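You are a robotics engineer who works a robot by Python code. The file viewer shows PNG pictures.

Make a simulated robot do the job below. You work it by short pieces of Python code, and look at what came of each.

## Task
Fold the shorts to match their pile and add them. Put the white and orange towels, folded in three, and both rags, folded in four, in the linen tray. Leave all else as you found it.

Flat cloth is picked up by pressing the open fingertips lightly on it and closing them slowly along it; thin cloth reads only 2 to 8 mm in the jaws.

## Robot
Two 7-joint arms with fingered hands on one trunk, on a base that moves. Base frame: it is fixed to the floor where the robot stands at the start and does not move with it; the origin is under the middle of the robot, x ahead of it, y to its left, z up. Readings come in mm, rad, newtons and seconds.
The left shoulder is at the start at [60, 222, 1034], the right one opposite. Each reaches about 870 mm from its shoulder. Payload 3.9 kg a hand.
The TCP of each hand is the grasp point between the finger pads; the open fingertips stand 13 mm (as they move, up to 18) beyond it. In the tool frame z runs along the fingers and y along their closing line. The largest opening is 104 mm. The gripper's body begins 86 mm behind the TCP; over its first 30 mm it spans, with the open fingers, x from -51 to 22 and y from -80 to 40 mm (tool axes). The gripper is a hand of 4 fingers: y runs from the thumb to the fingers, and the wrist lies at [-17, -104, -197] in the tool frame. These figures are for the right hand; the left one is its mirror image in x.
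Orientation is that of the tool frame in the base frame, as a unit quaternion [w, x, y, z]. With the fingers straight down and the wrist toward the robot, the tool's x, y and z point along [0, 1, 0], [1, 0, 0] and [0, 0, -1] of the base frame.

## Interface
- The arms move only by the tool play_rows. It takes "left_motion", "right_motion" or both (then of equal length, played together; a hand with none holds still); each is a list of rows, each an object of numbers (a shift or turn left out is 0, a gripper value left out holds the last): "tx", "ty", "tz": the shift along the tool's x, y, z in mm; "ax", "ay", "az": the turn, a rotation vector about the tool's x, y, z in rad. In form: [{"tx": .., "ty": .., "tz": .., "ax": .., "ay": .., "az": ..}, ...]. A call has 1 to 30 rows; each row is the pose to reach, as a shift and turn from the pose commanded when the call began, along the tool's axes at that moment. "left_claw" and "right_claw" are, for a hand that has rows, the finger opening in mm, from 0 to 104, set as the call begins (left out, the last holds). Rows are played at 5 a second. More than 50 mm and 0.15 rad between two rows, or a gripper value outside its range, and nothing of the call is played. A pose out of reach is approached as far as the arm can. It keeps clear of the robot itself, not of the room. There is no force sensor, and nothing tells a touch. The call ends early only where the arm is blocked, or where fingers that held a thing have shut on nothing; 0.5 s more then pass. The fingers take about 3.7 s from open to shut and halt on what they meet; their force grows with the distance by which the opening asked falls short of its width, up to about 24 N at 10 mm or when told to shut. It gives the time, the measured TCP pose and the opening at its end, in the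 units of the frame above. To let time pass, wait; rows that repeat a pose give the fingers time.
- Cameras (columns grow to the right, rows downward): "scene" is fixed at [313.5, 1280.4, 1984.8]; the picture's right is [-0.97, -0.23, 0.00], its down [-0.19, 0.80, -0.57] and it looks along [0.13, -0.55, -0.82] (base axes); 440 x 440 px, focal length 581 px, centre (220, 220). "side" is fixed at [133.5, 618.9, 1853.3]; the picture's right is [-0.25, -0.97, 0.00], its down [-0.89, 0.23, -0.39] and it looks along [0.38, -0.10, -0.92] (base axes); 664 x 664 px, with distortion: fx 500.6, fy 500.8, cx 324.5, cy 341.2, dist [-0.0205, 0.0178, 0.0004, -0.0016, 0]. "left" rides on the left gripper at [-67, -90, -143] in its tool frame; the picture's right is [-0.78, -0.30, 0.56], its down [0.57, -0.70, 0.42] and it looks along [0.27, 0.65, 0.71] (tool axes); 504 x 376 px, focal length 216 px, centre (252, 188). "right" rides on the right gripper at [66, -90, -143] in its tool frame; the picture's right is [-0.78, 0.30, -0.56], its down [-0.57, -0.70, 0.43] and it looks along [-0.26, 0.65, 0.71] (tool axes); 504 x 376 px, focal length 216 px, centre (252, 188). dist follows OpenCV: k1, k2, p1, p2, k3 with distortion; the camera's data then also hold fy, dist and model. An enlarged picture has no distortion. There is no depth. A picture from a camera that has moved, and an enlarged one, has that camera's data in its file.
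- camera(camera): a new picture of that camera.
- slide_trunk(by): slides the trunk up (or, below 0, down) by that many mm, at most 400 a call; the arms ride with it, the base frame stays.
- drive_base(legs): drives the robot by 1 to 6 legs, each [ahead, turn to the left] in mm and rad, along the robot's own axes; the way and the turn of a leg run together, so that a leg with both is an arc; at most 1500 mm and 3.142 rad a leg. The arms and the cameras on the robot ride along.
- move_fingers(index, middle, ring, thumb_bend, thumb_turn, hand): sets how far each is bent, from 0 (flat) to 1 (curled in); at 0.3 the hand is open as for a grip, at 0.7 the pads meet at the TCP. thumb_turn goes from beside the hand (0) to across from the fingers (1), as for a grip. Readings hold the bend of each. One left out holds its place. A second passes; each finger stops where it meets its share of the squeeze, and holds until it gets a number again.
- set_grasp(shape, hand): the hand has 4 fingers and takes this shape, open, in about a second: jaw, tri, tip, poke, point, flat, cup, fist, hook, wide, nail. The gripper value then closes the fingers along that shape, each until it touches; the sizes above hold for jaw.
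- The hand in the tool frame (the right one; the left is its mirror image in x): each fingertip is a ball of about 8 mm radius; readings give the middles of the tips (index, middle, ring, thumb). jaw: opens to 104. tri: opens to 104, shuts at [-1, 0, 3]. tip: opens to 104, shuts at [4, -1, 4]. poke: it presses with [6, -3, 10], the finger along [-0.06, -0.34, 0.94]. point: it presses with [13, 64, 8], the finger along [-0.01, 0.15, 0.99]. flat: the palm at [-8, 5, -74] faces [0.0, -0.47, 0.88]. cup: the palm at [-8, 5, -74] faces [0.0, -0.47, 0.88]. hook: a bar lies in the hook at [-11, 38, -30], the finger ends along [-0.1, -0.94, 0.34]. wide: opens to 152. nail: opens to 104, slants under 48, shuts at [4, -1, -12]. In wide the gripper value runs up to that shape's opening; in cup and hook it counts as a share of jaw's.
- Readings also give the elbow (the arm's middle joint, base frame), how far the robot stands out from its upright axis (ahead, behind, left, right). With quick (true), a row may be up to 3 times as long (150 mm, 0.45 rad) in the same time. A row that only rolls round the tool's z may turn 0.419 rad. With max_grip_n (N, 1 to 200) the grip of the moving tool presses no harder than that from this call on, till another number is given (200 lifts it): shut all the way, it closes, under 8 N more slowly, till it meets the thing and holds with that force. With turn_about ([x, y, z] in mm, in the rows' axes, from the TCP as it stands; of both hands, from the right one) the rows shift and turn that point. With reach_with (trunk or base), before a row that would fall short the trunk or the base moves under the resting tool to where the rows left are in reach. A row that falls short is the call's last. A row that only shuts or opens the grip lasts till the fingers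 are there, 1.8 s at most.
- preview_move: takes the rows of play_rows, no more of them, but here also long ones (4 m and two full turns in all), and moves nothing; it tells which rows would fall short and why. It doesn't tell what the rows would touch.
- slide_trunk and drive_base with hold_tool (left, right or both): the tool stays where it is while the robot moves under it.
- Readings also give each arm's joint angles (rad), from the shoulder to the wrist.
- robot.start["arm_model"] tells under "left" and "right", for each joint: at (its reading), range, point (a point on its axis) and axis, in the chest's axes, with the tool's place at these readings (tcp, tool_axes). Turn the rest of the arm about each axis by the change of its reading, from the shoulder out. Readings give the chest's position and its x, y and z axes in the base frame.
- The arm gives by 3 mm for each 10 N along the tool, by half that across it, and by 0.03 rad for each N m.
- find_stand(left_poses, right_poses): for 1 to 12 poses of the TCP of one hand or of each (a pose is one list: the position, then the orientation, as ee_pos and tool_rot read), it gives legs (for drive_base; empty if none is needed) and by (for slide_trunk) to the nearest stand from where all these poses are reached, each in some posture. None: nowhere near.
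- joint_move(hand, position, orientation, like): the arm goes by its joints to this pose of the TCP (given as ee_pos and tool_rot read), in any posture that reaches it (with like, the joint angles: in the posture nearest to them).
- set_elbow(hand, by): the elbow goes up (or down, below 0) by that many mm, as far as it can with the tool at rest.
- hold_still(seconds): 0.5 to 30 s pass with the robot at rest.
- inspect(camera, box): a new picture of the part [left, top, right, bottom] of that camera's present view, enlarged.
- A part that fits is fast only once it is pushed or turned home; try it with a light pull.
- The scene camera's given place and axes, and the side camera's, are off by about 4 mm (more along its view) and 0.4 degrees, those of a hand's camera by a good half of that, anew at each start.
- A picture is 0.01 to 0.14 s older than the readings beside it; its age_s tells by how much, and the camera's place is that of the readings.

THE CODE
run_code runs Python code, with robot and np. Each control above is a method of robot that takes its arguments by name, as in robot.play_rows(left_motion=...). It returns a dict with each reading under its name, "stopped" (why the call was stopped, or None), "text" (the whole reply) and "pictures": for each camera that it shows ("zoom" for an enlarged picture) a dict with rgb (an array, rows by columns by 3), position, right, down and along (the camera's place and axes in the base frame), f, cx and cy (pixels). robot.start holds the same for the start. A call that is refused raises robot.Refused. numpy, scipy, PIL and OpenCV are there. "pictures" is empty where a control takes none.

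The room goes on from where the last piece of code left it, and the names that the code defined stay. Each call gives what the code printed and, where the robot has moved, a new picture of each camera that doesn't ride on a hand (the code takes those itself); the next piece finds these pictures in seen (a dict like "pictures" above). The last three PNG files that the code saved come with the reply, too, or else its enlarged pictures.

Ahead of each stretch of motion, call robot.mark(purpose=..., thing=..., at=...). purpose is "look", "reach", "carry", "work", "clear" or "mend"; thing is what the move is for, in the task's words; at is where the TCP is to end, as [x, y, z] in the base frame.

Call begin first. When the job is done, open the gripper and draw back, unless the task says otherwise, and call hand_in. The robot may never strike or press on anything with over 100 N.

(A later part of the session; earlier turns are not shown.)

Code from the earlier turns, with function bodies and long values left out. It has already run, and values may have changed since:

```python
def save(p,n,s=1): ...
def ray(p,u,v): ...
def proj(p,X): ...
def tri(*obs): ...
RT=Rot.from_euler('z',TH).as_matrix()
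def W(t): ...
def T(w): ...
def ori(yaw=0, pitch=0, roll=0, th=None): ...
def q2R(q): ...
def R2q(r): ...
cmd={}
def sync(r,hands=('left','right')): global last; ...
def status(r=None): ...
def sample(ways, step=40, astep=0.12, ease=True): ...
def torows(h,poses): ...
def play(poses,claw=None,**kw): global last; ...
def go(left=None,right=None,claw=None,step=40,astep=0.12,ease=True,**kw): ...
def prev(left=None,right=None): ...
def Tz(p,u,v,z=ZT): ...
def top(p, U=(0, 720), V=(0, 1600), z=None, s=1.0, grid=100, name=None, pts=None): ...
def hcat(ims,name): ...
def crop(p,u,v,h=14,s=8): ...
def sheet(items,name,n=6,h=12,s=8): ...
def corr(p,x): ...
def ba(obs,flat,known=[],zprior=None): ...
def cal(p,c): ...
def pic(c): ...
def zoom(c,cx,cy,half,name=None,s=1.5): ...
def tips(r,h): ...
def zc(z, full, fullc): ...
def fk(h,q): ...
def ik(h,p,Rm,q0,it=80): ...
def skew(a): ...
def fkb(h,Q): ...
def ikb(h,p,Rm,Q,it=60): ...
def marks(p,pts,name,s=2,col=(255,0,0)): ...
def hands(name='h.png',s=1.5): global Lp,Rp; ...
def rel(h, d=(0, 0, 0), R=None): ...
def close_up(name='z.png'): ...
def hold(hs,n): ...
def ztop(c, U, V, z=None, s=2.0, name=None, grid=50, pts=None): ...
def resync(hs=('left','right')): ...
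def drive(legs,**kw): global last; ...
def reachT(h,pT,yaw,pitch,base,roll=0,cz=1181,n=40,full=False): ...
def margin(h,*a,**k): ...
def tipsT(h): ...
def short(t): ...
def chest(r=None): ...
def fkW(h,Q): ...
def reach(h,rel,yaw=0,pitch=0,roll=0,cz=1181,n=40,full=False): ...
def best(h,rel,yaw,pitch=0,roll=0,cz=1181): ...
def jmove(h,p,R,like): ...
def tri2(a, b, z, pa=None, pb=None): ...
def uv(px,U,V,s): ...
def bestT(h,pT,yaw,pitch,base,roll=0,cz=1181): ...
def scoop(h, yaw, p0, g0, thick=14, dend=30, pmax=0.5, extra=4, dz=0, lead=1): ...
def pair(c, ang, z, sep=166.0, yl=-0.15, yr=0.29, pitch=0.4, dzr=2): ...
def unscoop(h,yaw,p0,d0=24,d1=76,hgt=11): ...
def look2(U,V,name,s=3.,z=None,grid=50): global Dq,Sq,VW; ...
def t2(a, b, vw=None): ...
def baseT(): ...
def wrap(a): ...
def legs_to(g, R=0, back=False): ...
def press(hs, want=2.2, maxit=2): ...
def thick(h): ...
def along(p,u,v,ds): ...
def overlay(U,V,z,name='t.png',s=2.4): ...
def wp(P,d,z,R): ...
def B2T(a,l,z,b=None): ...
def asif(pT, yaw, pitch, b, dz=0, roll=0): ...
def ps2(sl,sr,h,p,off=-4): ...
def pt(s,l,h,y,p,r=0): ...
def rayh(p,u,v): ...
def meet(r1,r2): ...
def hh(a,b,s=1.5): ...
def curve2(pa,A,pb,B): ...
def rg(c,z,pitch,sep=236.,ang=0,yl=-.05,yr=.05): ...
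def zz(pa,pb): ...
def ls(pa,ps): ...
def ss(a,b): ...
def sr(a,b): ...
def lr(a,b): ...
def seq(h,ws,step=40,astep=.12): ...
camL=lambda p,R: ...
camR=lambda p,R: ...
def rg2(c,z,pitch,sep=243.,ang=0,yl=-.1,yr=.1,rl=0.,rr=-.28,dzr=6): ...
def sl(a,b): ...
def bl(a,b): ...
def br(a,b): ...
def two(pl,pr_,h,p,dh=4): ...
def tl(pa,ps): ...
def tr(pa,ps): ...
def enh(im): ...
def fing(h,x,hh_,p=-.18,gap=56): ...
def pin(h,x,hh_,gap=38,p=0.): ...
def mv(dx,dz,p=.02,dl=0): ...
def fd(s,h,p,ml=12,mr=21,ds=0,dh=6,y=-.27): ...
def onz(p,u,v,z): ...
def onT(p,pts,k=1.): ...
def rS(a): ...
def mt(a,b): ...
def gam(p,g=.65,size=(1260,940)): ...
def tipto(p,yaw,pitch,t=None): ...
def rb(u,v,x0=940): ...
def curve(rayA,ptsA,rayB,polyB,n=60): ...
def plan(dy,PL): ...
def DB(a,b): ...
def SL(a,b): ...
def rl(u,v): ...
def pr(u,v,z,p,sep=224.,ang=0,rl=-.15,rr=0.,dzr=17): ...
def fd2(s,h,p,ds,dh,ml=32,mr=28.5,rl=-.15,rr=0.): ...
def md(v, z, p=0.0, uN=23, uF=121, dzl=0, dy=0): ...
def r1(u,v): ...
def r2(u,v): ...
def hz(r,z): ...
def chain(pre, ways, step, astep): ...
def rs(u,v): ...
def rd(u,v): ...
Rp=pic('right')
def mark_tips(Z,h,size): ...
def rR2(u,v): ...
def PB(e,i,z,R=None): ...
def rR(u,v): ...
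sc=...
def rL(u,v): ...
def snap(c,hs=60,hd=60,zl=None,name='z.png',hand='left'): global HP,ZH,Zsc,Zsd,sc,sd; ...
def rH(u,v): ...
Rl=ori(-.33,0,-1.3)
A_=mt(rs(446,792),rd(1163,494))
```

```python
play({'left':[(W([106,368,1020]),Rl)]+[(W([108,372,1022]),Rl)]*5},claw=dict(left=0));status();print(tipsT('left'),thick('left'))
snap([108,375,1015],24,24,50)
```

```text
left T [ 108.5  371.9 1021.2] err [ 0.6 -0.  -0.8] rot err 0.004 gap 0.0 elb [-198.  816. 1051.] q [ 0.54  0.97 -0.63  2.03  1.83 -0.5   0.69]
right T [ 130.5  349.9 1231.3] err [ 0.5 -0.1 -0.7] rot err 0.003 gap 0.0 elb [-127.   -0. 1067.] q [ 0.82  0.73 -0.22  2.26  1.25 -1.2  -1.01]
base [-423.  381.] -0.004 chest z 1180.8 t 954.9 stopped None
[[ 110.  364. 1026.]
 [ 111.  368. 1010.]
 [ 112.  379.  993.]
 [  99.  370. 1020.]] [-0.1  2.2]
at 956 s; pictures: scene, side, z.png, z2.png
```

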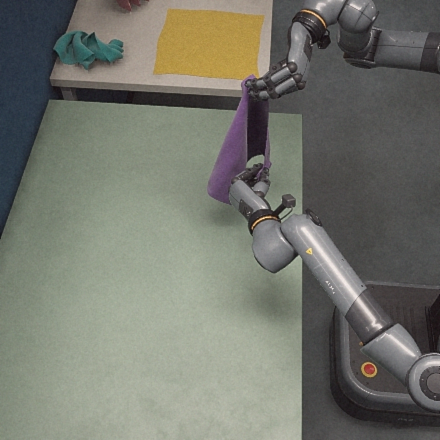

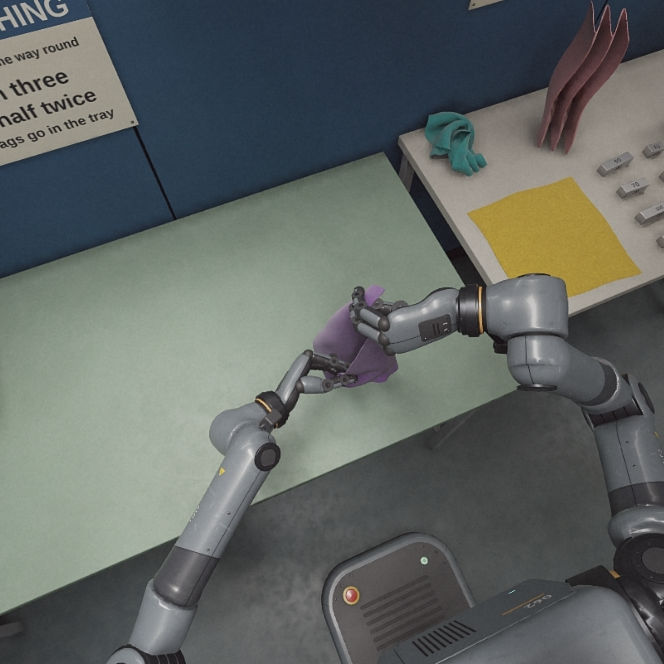

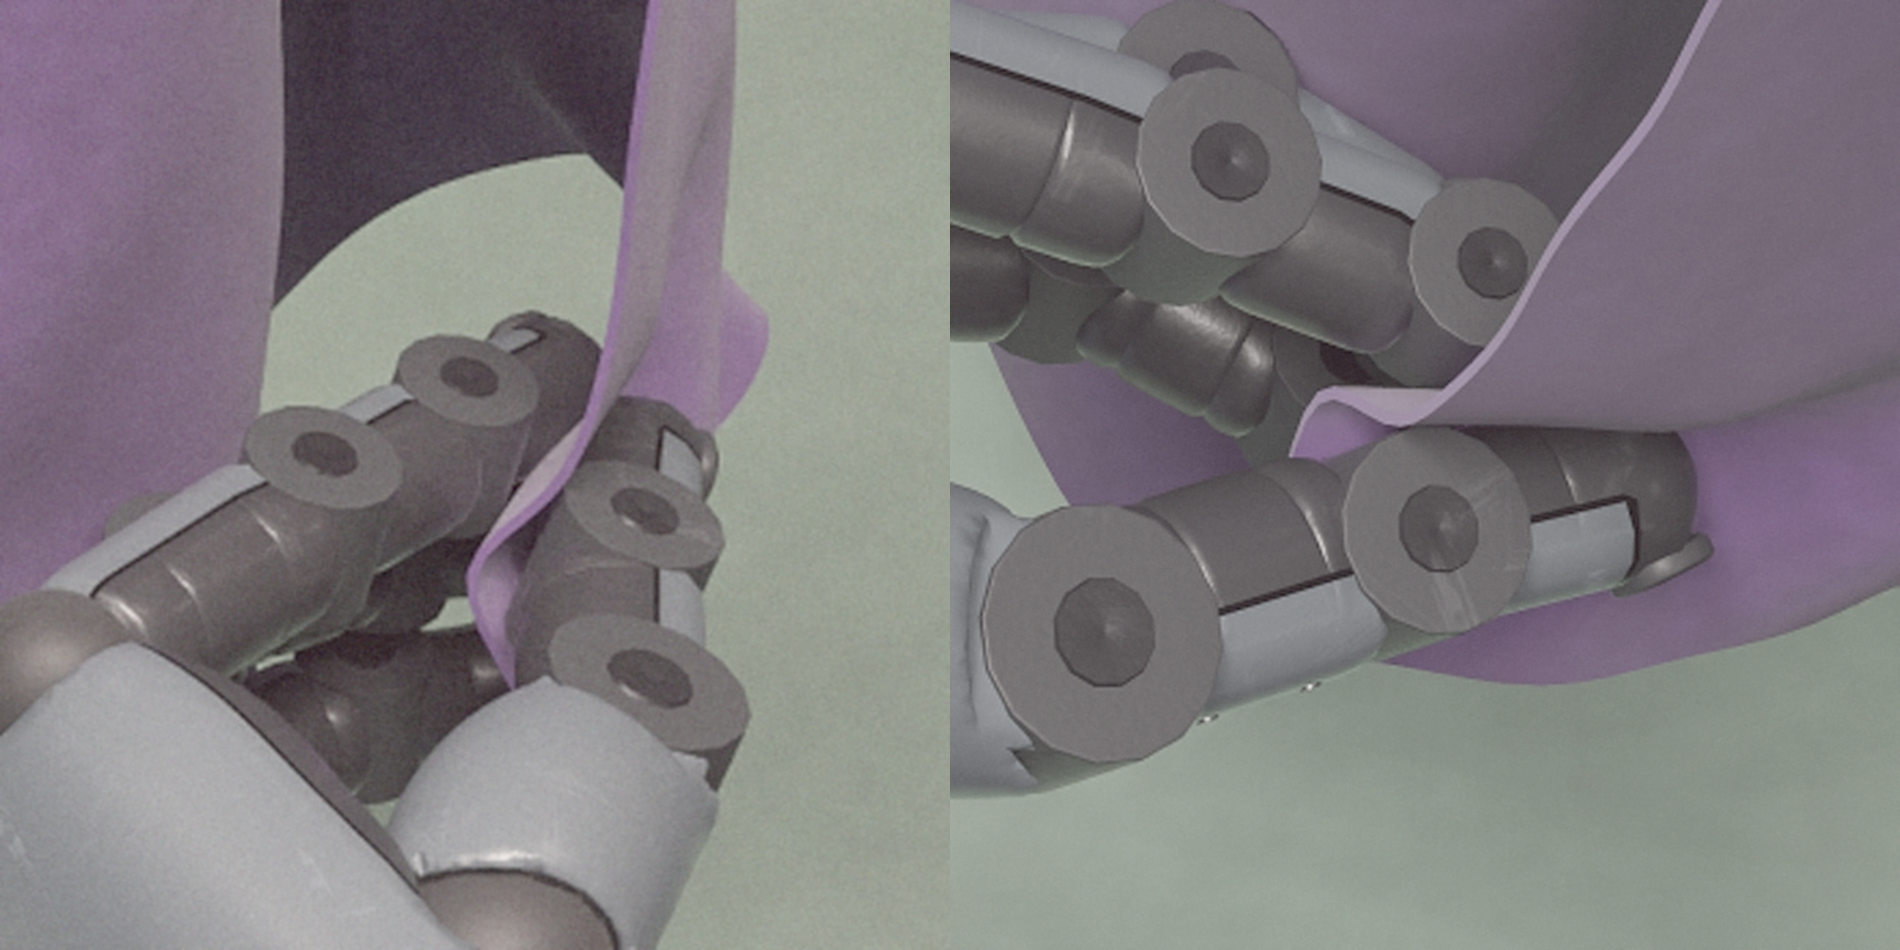

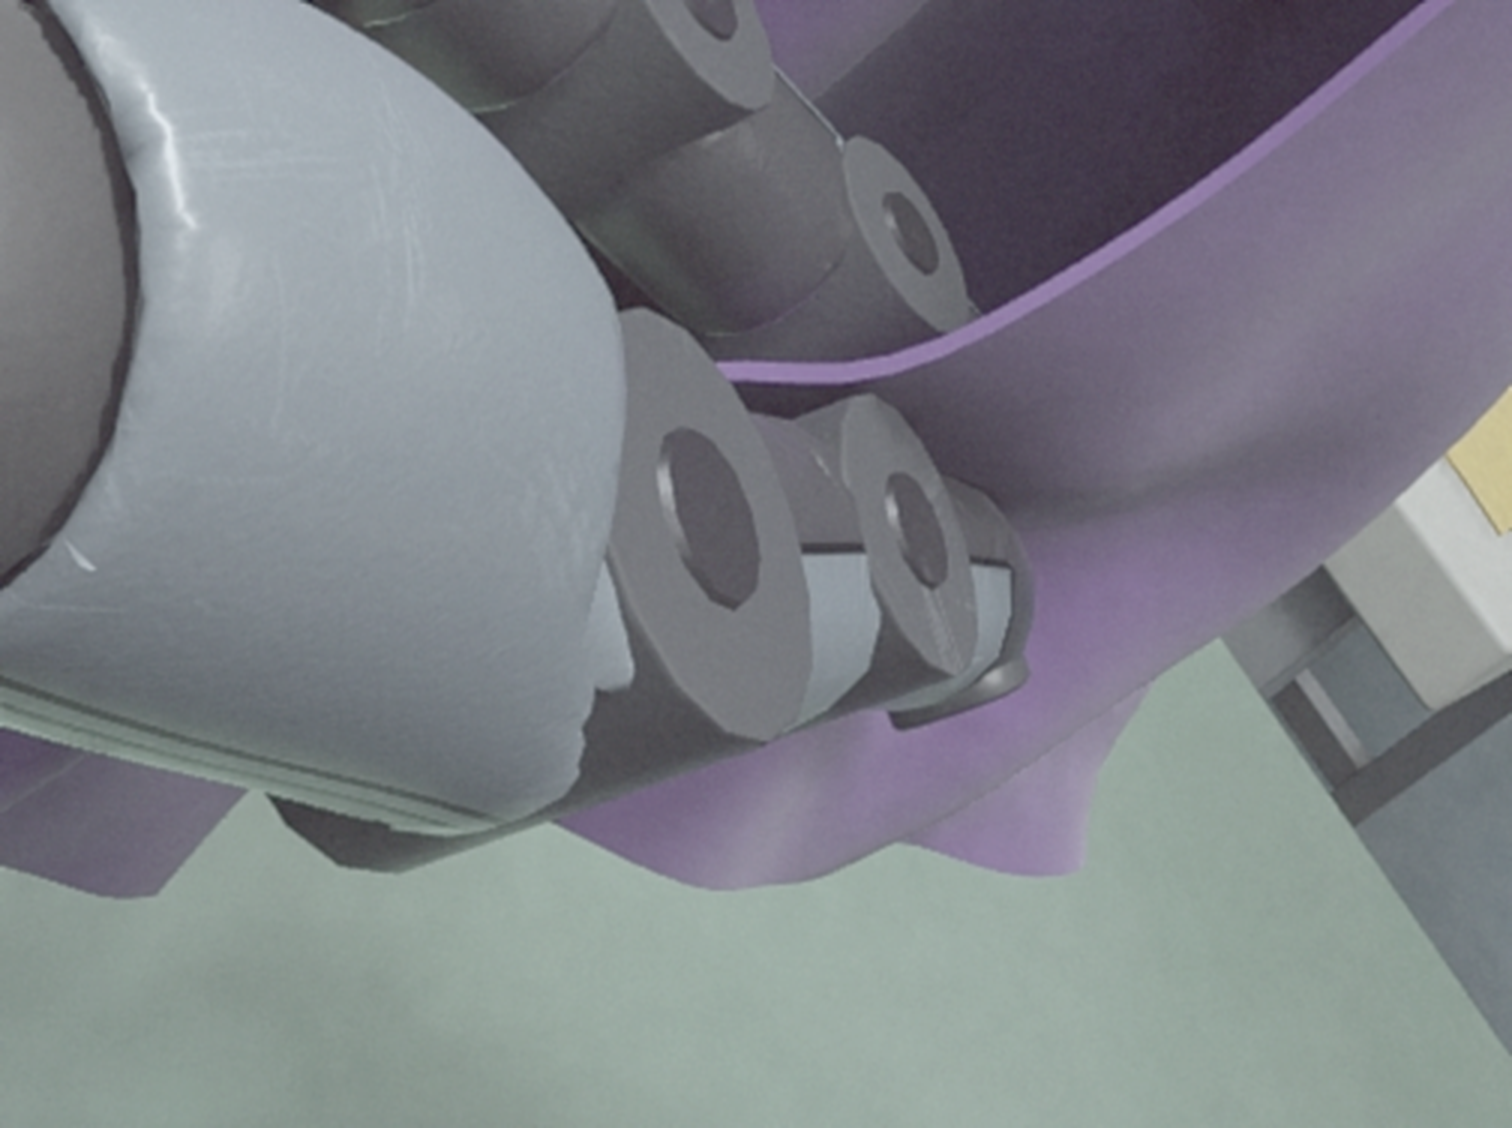

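```python
wl=[];wr=[]
p0=T(cmd['right'][0]);l0=T(cmd['left'][0])-p0
for k_ in(.25,.5,.75,1):
    pr_=p0*(1-k_)+np.array([135,335,1176])*k_;a_=.105+(1.53-.105)*k_
    pl=pr_+212*np.array([0,np.sin(a_),-np.cos(a_)])+np.array([l0[0]*(1-k_),0,0])
    wr.append((W(pr_),ori(1.9+(.08-1.9)*k_,.05+.12*k_,-1.1*(1-k_))));wl.append((W(pl),ori(-.33+.25*k_,.17*k_,-1.3+1.15*k_)))
S=sample(dict(left=wl,right=wr),34,.13,True);print([int(np.linalg.norm(camL(*a_)-camR(*b_))) for a_,b_ in zip(S['left'],S['right'])])
t=short(prev(S['left'],S['right']));print(t)
if t.startswith('every'):
    robot.mark(purpose='work',thing='purple rag',at=[float(x) for x in wl[-1][0]])
    play(S);status();print(thick('left'),thick('right'));hands('h.png',1.9)
    snap([135,440,1040],95,95)
```

```text
[322, 318, 313, 307, 296, 283, 269, 256, 239, 221, 204, 188, 169, 151, 134, 123, 119]
every row is in reach
left T [ 135.4  546.5 1167.5] err [ 0.4 -0.3  0.1] rot err 0.008 gap 0.0 elb [-210.  860. 1224.] q [ 1.03  1.47 -0.62  2.29  1.23 -1.23  1.11]
right T [ 136.1  334.7 1175.4] err [ 1.1 -0.2 -0.6] rot err 0.003 gap 0.0 elb [ -80.   28. 1153.] q [ 1.19  0.76 -0.68  2.12  0.8  -1.81  1.14]
base [-423.  381.] -0.004 chest z 1180.5 t 959.6 stopped None
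[-1.2  0.4] [-3.2 -0.1]
at 961 s; pictures: scene, side, h.png, z.png
```

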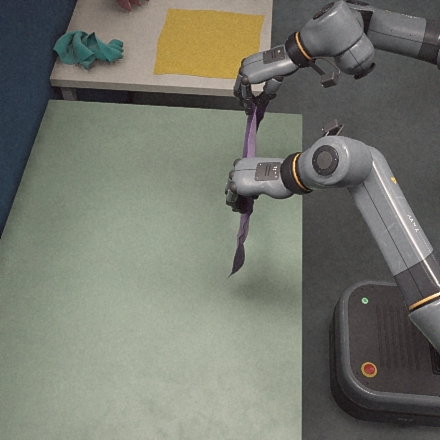

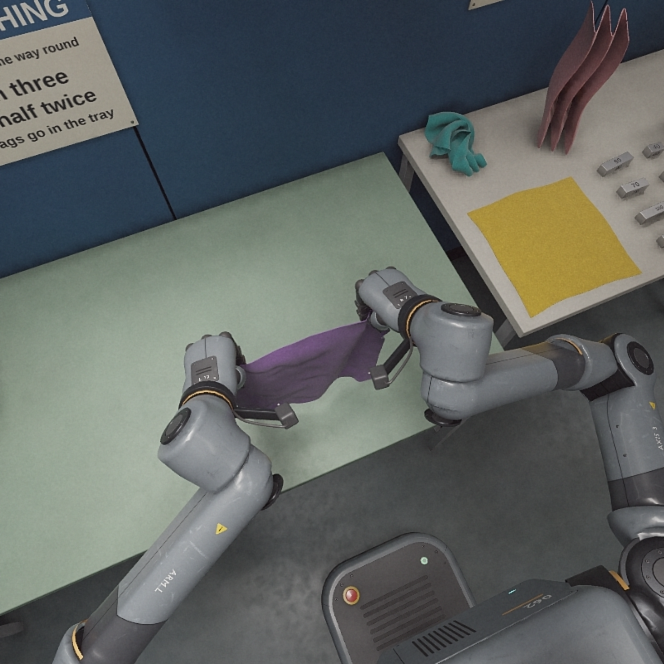

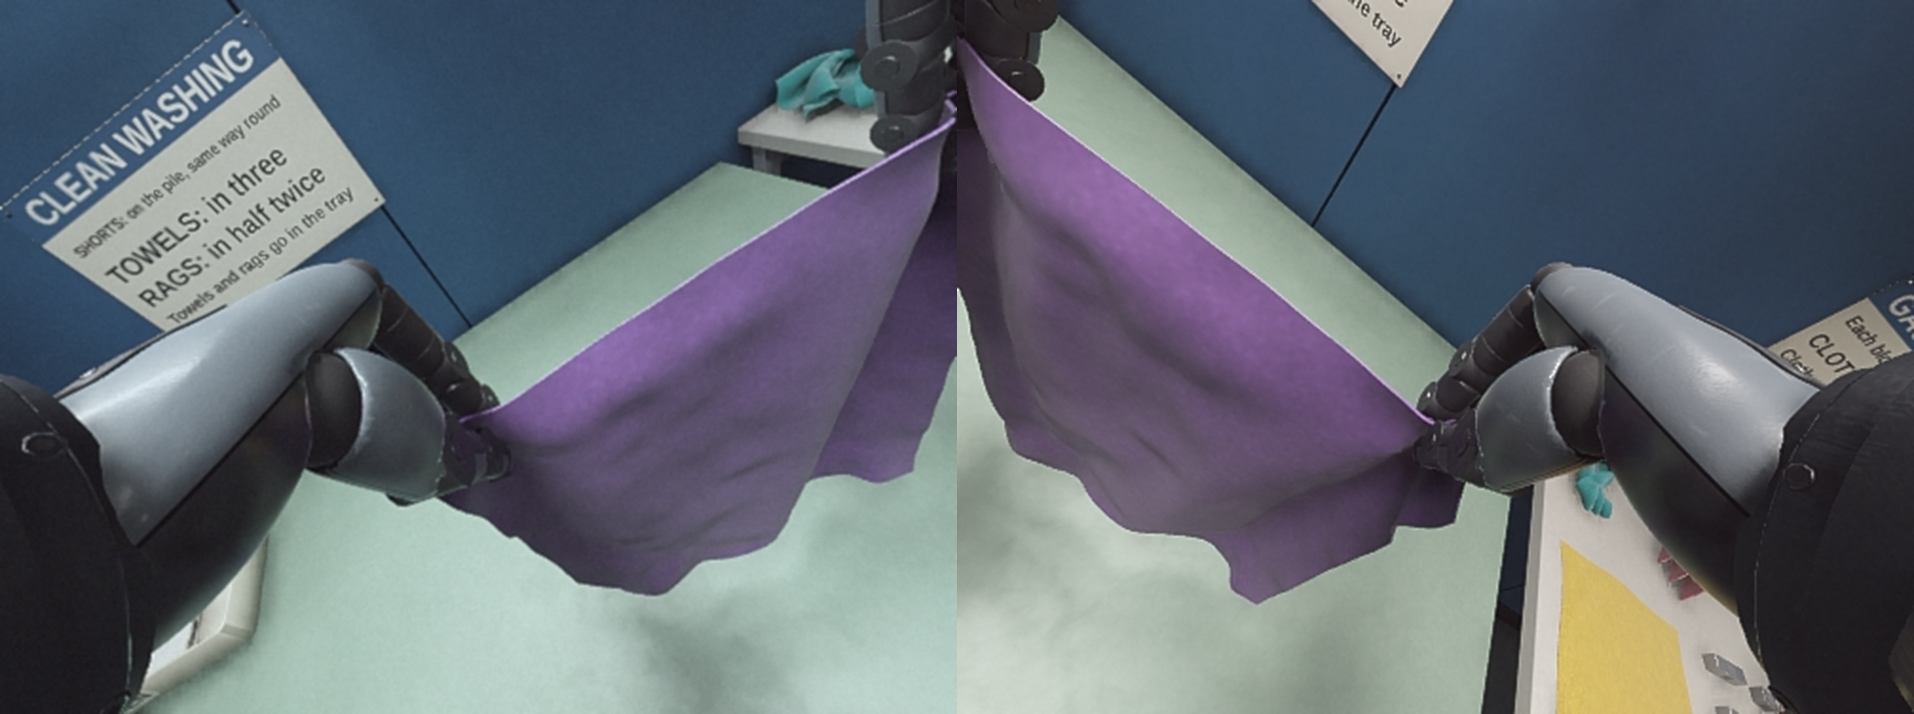

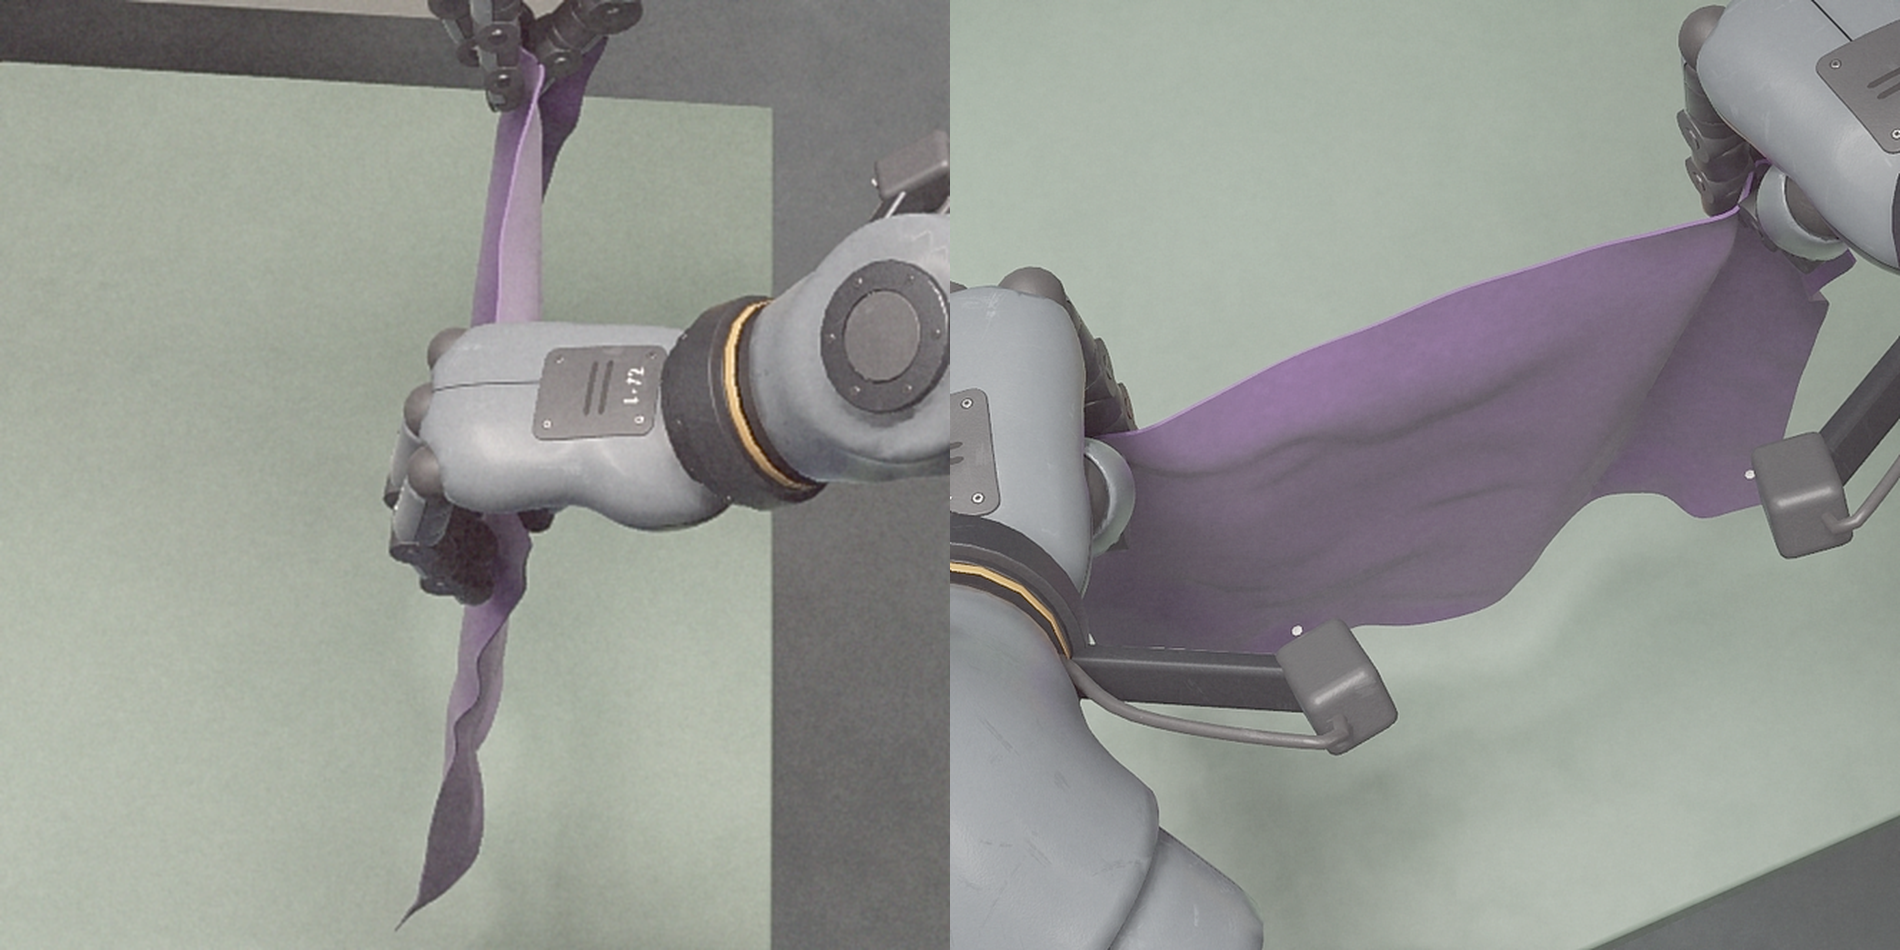

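```python
def rRp(u,v): return rayh(Rp,(u-957)/1.9,v/1.9)
print('BL',mt(rs(397,930),rRp(1012,455)),mt(rs(397,930),rRp(1003,430)))
print('BR',mt(rL(913,472),rRp(1455,521)),mt(rL(913,472),rRp(1393,541)),mt(rL(880,482),rRp(1257,602)),mt(rL(913,472),rRp(1257,602)))
print('bottom');curve(rL,[(580,582),(660,594),(700,560),(775,540),(830,476),(880,482),(913,472)],rd,[(1150,660),(1280,645),(1365,625),(1450,622),(1500,598),(1545,548),(1595,497),(1660,495),(1700,517),(1760,505),(1790,400),(1825,305)],150)
print('top');curve(rL,[(510,402),(600,352),(700,285),(800,212),(900,150),(945,125)],rd,[(1100,433),(1140,432),(1300,355),(1450,297),(1600,250),(1735,212)],150)
Za=zoom('right',262,265,60);Zb=zoom('right',45,200,60);hcat([gam(Za,.6,(950,709)),gam(Zb,.6,(950,709))],'z.png')
```

```text
BL (array([155., 541., 845.]), np.float64(21.4)) (array([157., 553., 869.]), np.float64(16.1))
BR (array([  10.,  457., 1307.]), np.float64(106.2)) (array([  58.,  400., 1190.]), np.float64(103.1)) (array([152., 292., 799.]), np.float64(8.8)) (array([123., 313., 897.]), np.float64(11.1))
bottom
(580, 582) [  48.  524. 1225.] 0.0
(660, 594) [  -5.  508. 1389.] 0.0
(700, 560) [-185.  562. 2001.] 0.0
(775, 540) [  65.  473. 1123.] 0.0
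(830, 476) [  29.  499. 1268.] 0.0
(880, 482) [  32.  490. 1252.] 0.0
(913, 472) [  51.  448. 1173.] 0.0
top
(510, 402) [ 132.  525. 1184.] 0.1
(600, 352) [ 142.  483. 1170.] 0.2
(700, 285) [ 141.  434. 1171.] 0.1
(800, 212) [ 134.  395. 1182.] 0.1
(900, 150) [ 129.  361. 1186.] 0.1
(945, 125) [ 128.  346. 1186.] 0.0
at 961 s; pictures: z.png
```

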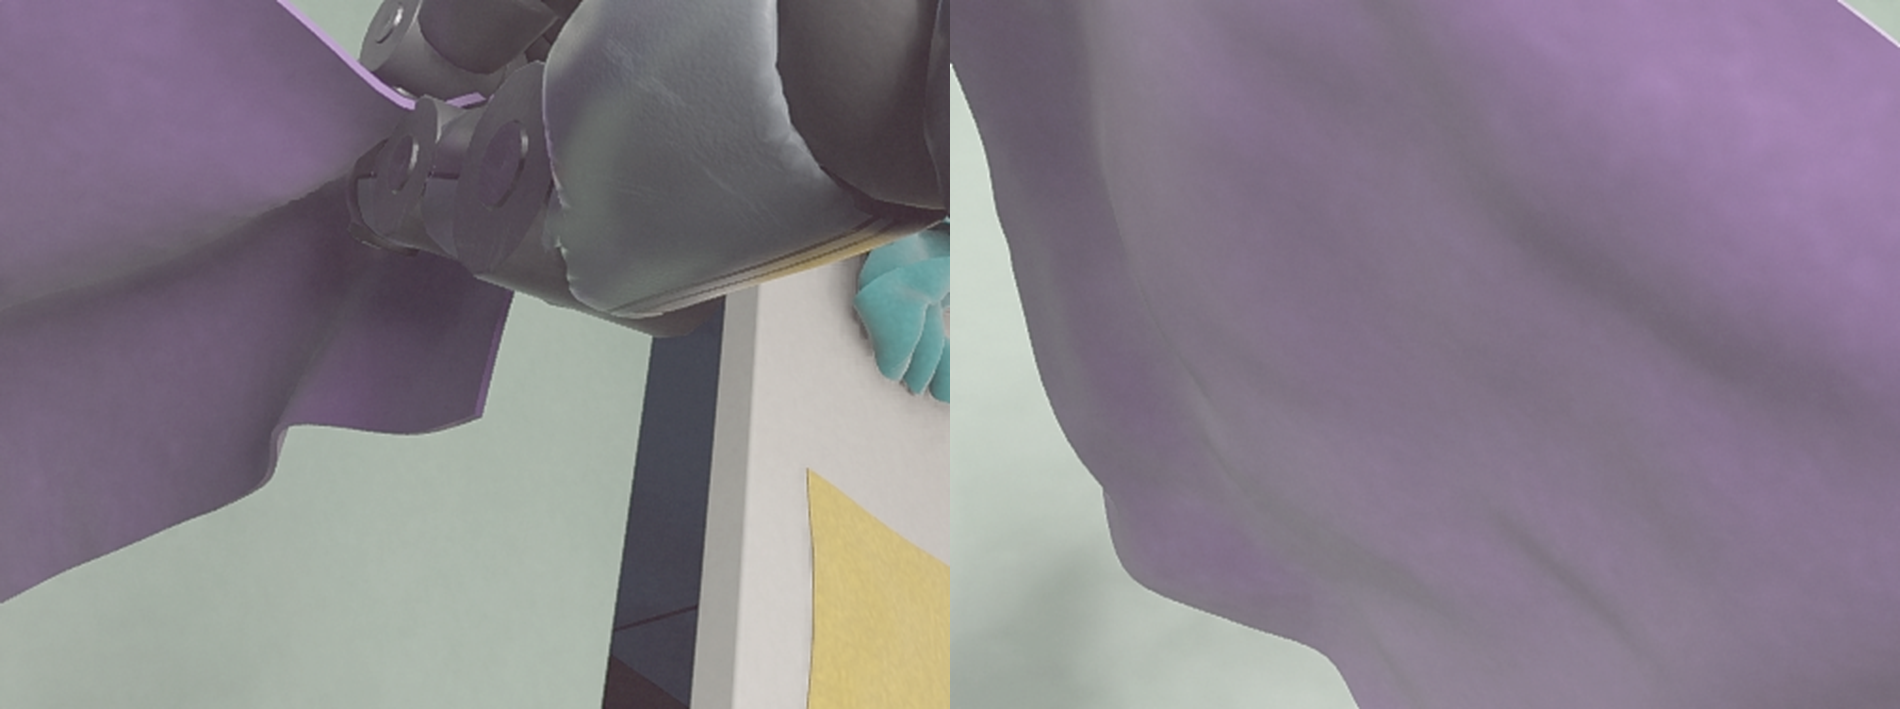

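```python
def pp(u,v,z,p,sep=213.): return pr(u,v,z,p,sep=sep,dzr=9)
ws=[pp(112,441,1135,.12),pp(100,441,1100,.06),pp(128,443,1085,0),pp(170,446,1070,-.05),pp(212,450,1047,-.08),pp(248,452,1018,-.08),pp(276,452,988,-.05)]
L_=[w[0] for w in ws];R_=[w[1] for w in ws]
S=sample(dict(left=L_,right=R_),24,.1,True);t=short(prev(S['left'],S['right']));print(t,len(S['left']))
if t.startswith('every'):
    play(S);status();hands('h.png',1.9);look2((60,360),(260,640),'a.png',s=2.5,z=825,grid=20)
```

```text
every row is in reach 14
left T [276.9 558.7 987.6] err [ 0.9  0.3 -0.4] rot err 0.002 gap 0.0 elb [-118.  787. 1145.] q [ 1.06  1.   -0.94  1.61  1.1  -1.11  0.82]
right T [277.  345.  996.1] err [ 1.1 -0.3 -0.9] rot err 0.005 gap 0.0 elb [ -65.   86. 1119.] q [ 1.18  0.55 -0.94  1.43  0.78 -1.38  0.92]
base [-423.  381.] -0.004 chest z 1179.9 t 964.1 stopped None
at 964 s; pictures: scene, side, h.png, a.png
```

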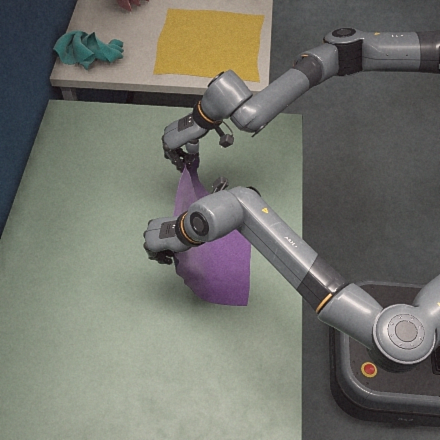

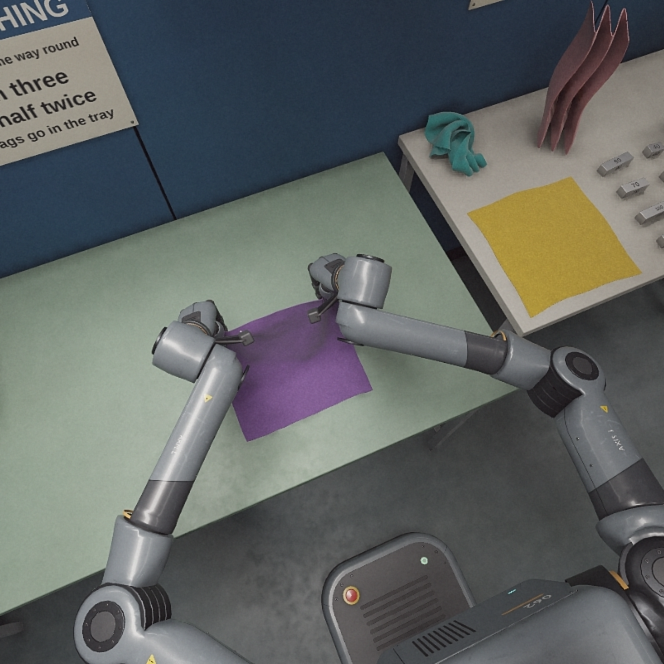

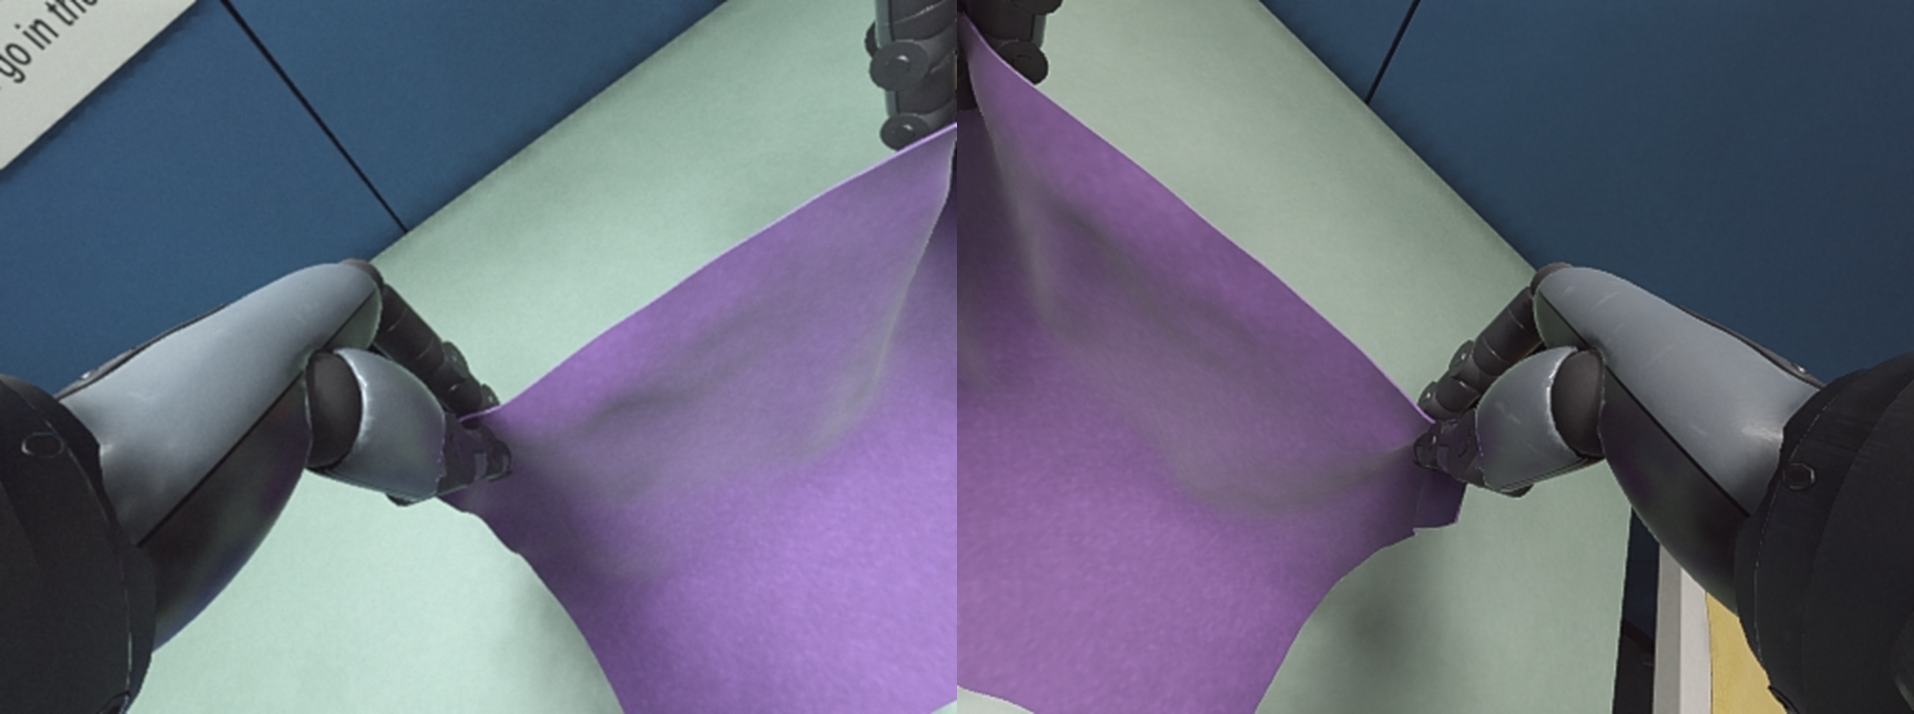

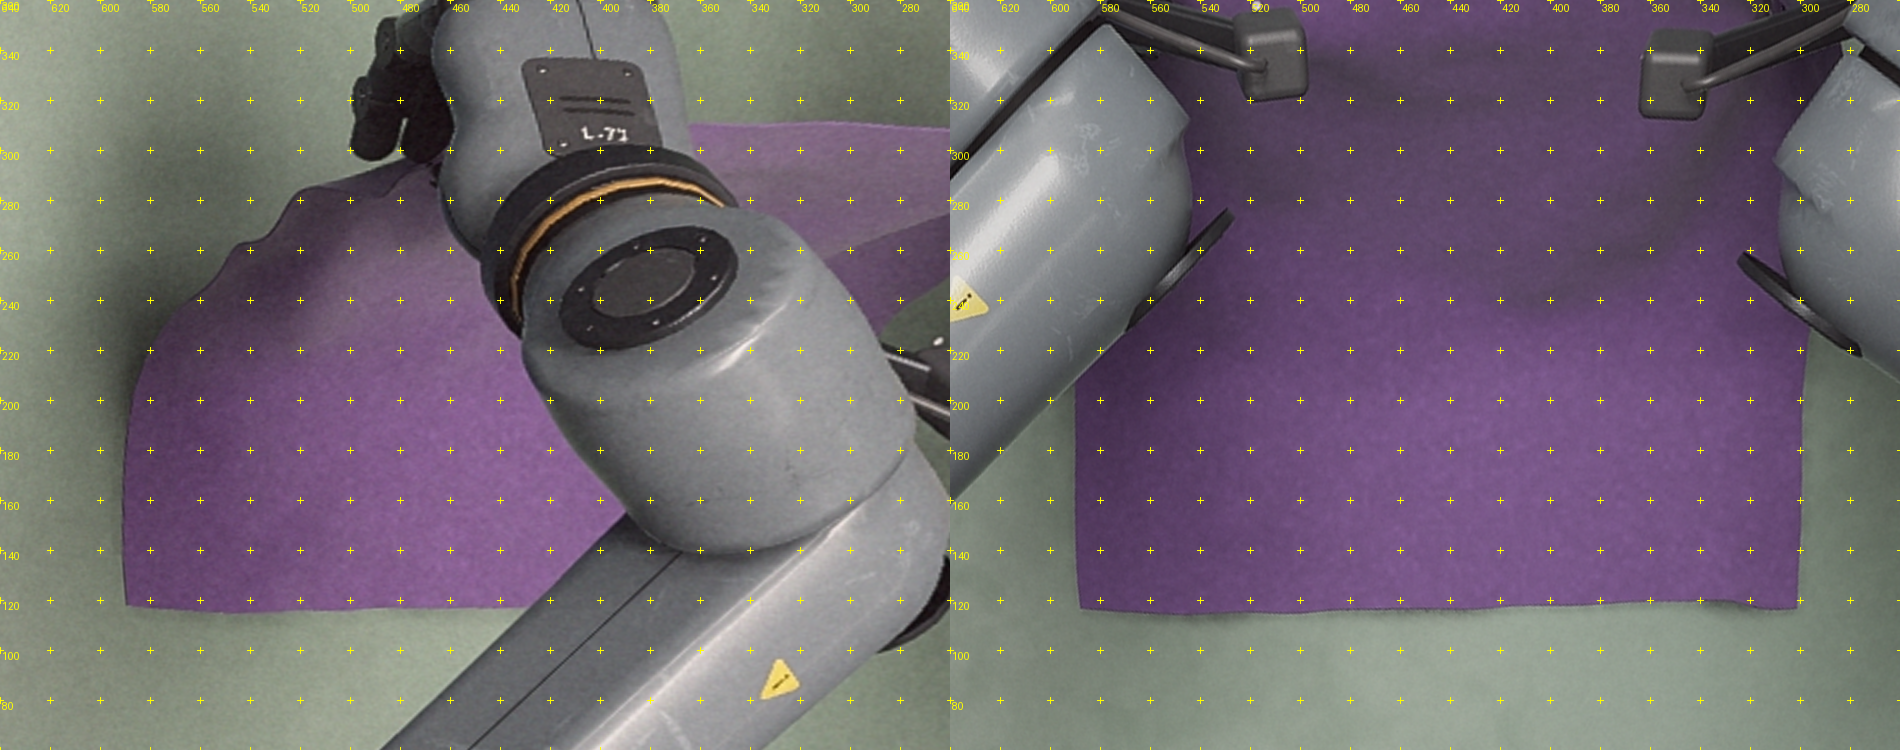

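```python
NL=np.array([116.,588.5]);NR=np.array([118.5,301]);an=.009;dr=np.array([np.cos(an),np.sin(an)]);nr=np.array([-np.sin(an),np.cos(an)])
def fp(s,h,p,ds,dh,ml=30.5,mr=43.5): return fd2(s,h,p,ds,dh,ml=ml,mr=mr)
ws=[fp(174,143,-.02,-2,9),fp(172,120,.05,-2,9),fp(147,103,.15,-4,9),fp(112,82,.25,-6,7),fp(67,54,.35,-8,6),fp(34,38,.4,-9,5)]
print([round(np.linalg.norm(a_[0]-b_[0])) for a_,b_ in ws])
L_=[w[0] for w in ws];R_=[w[1] for w in ws]
S=sample(dict(left=L_,right=R_),22,.1,True);t=short(prev(S['left'],S['right']));print(t,len(S['left']))
if t.startswith('every'):
    play(S);status();hands('h.png',1.9);look2((60,300),(260,640),'a.png',s=2.5,z=832,grid=20)
```

```text
[214, 214, 214, 214, 214, 214]
every row is in reach 12
left T [151.  558.4 860.4] err [0.7 0.2 0.1] rot err 0.003 gap 0.0 elb [-273.  844. 1039.] q [ 0.24  1.09 -0.82  2.05 -0.14 -0.7   1.44]
right T [143.5 344.4 864.7] err [ 0.4 -0.3 -0.6] rot err 0.005 gap 0.0 elb [-177.    0. 1006.] q [ 0.62  0.74 -1.19  1.97 -0.21 -1.19  1.45]
base [-423.  381.] -0.004 chest z 1181.2 t 967.2 stopped None
at 968 s; pictures: scene, side, h.png, a.png
```

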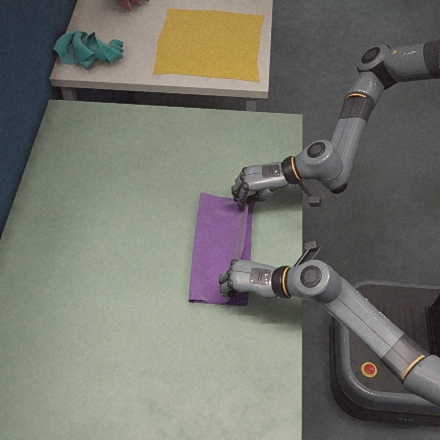

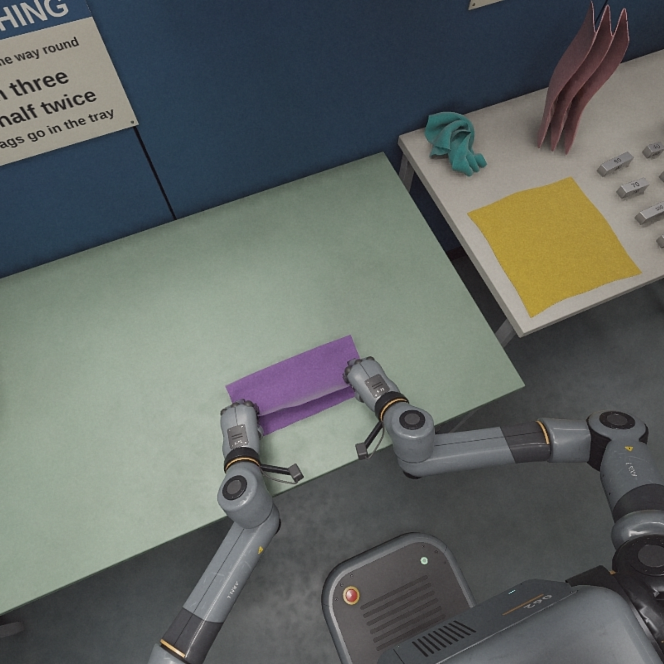

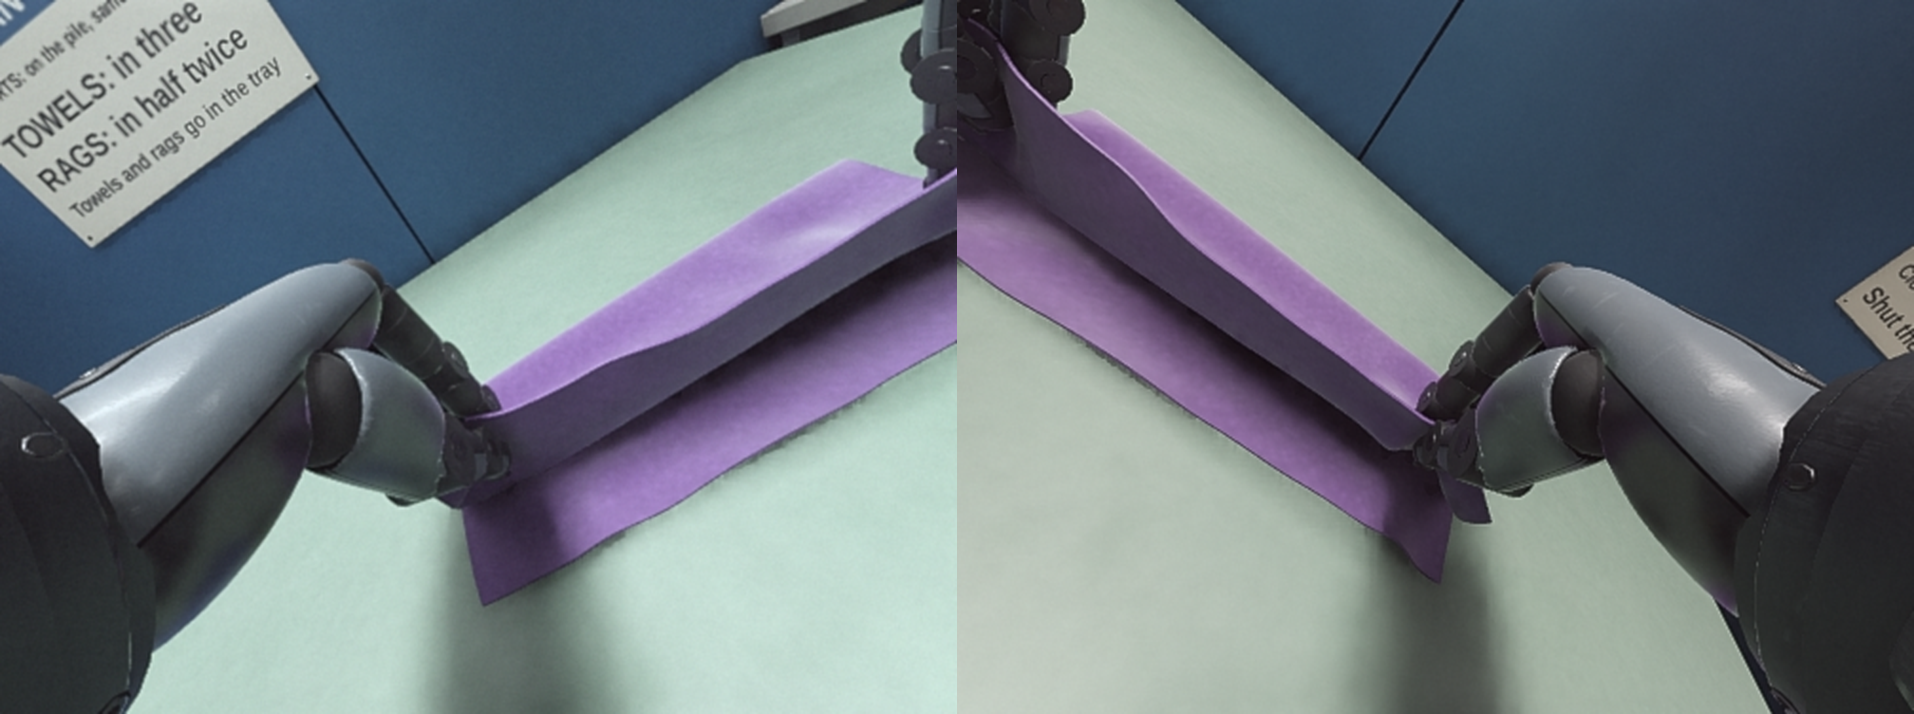

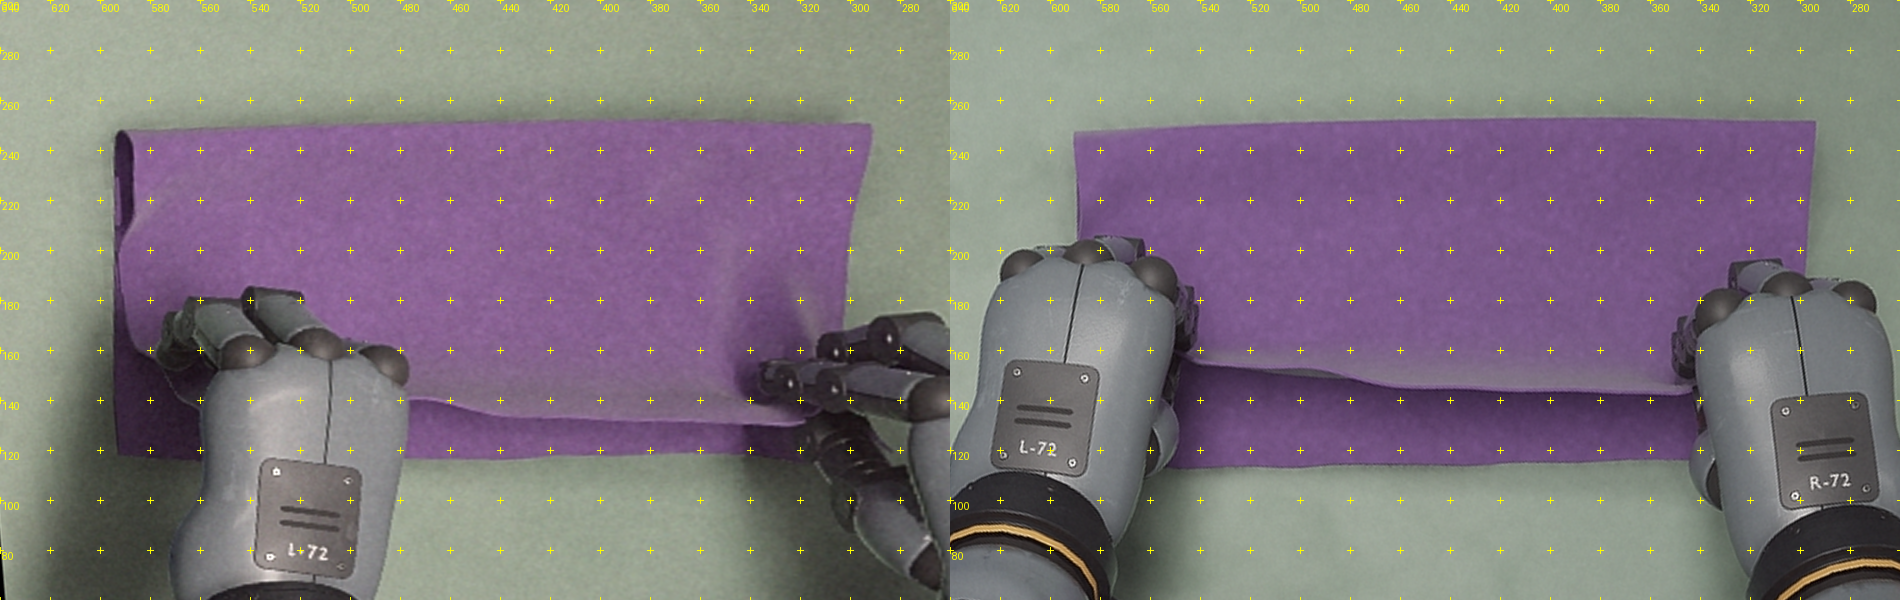

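```python
for a_,b_ in(((420,398),(1330,372)),((500,414),(1410,387)),((600,419),(1530,390)),((750,424),(1640,393))):
    print(t2(a_,b_))
U_,V_,s_,z_,w_,pa,pb=VW
def rT(p,x,y):
    u,v=uv((x,y),U_,V_,s_)[:2];q=W([u,v,z_]);o=np.array(p['position'],float);return o,(q-o)/np.linalg.norm(q-o)
print('top edge')
curve(rL,[(510,412),(560,385),(620,356),(680,342),(760,291),(850,237),(940,180)],lambda x,y:rT(pb,x-w_,y),[(1185,358),(1250,368),(1330,374),(1400,386),(1530,390),(1680,393)],150)
print('by scene');curve(lambda x,y:rT(pa,x,y),[(420,398),(500,414),(600,419),(750,424)],lambda x,y:rT(pb,x-w_,y),[(1185,358),(1250,368),(1330,374),(1400,386),(1530,390),(1680,393)],150)
print('roll left',t2((122,131),(1076,133)),'right',t2((872,125),(1815,122)))
c=proj(sc,[W([185,590,835])])[0];Za=cal(zoom('scene',c[0],c[1],36),'scene');Zb=zoom('right',265,255,45);hcat([gam(Za,.6,(800,800)),gam(Zb,.6,(1072,800))],'z.png')
```

```text
(array([141.4, 489.6, 862.4]), 1.1)
(array([135.3, 458.6, 862.9]), 1.2)
(array([135.1, 412. , 853. ]), 3.2)
(array([130.5, 371. , 875.5]), 0.2)
top edge
(510, 412) [144. 539. 872.] 0.2
(560, 385) [141. 517. 873.] 0.1
(620, 356) [140. 492. 870.] 0.2
(680, 342) [138. 470. 862.] 0.1
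(760, 291) [135. 437. 866.] 0.0
(850, 237) [134. 403. 866.] 0.1
(940, 180) [133. 370. 868.] 0.1
by scene
(420, 398) [140. 494. 868.] 0.1
(500, 414) [134. 467. 875.] 0.0
(600, 419) [132. 428. 875.] 0.1
(750, 424) [130. 372. 878.] 0.0
roll left (array([247.9, 589.9, 829. ]), 0.0) right (array([249.4, 295.1, 836.8]), 0.1)
at 968 s; pictures: z.png
```

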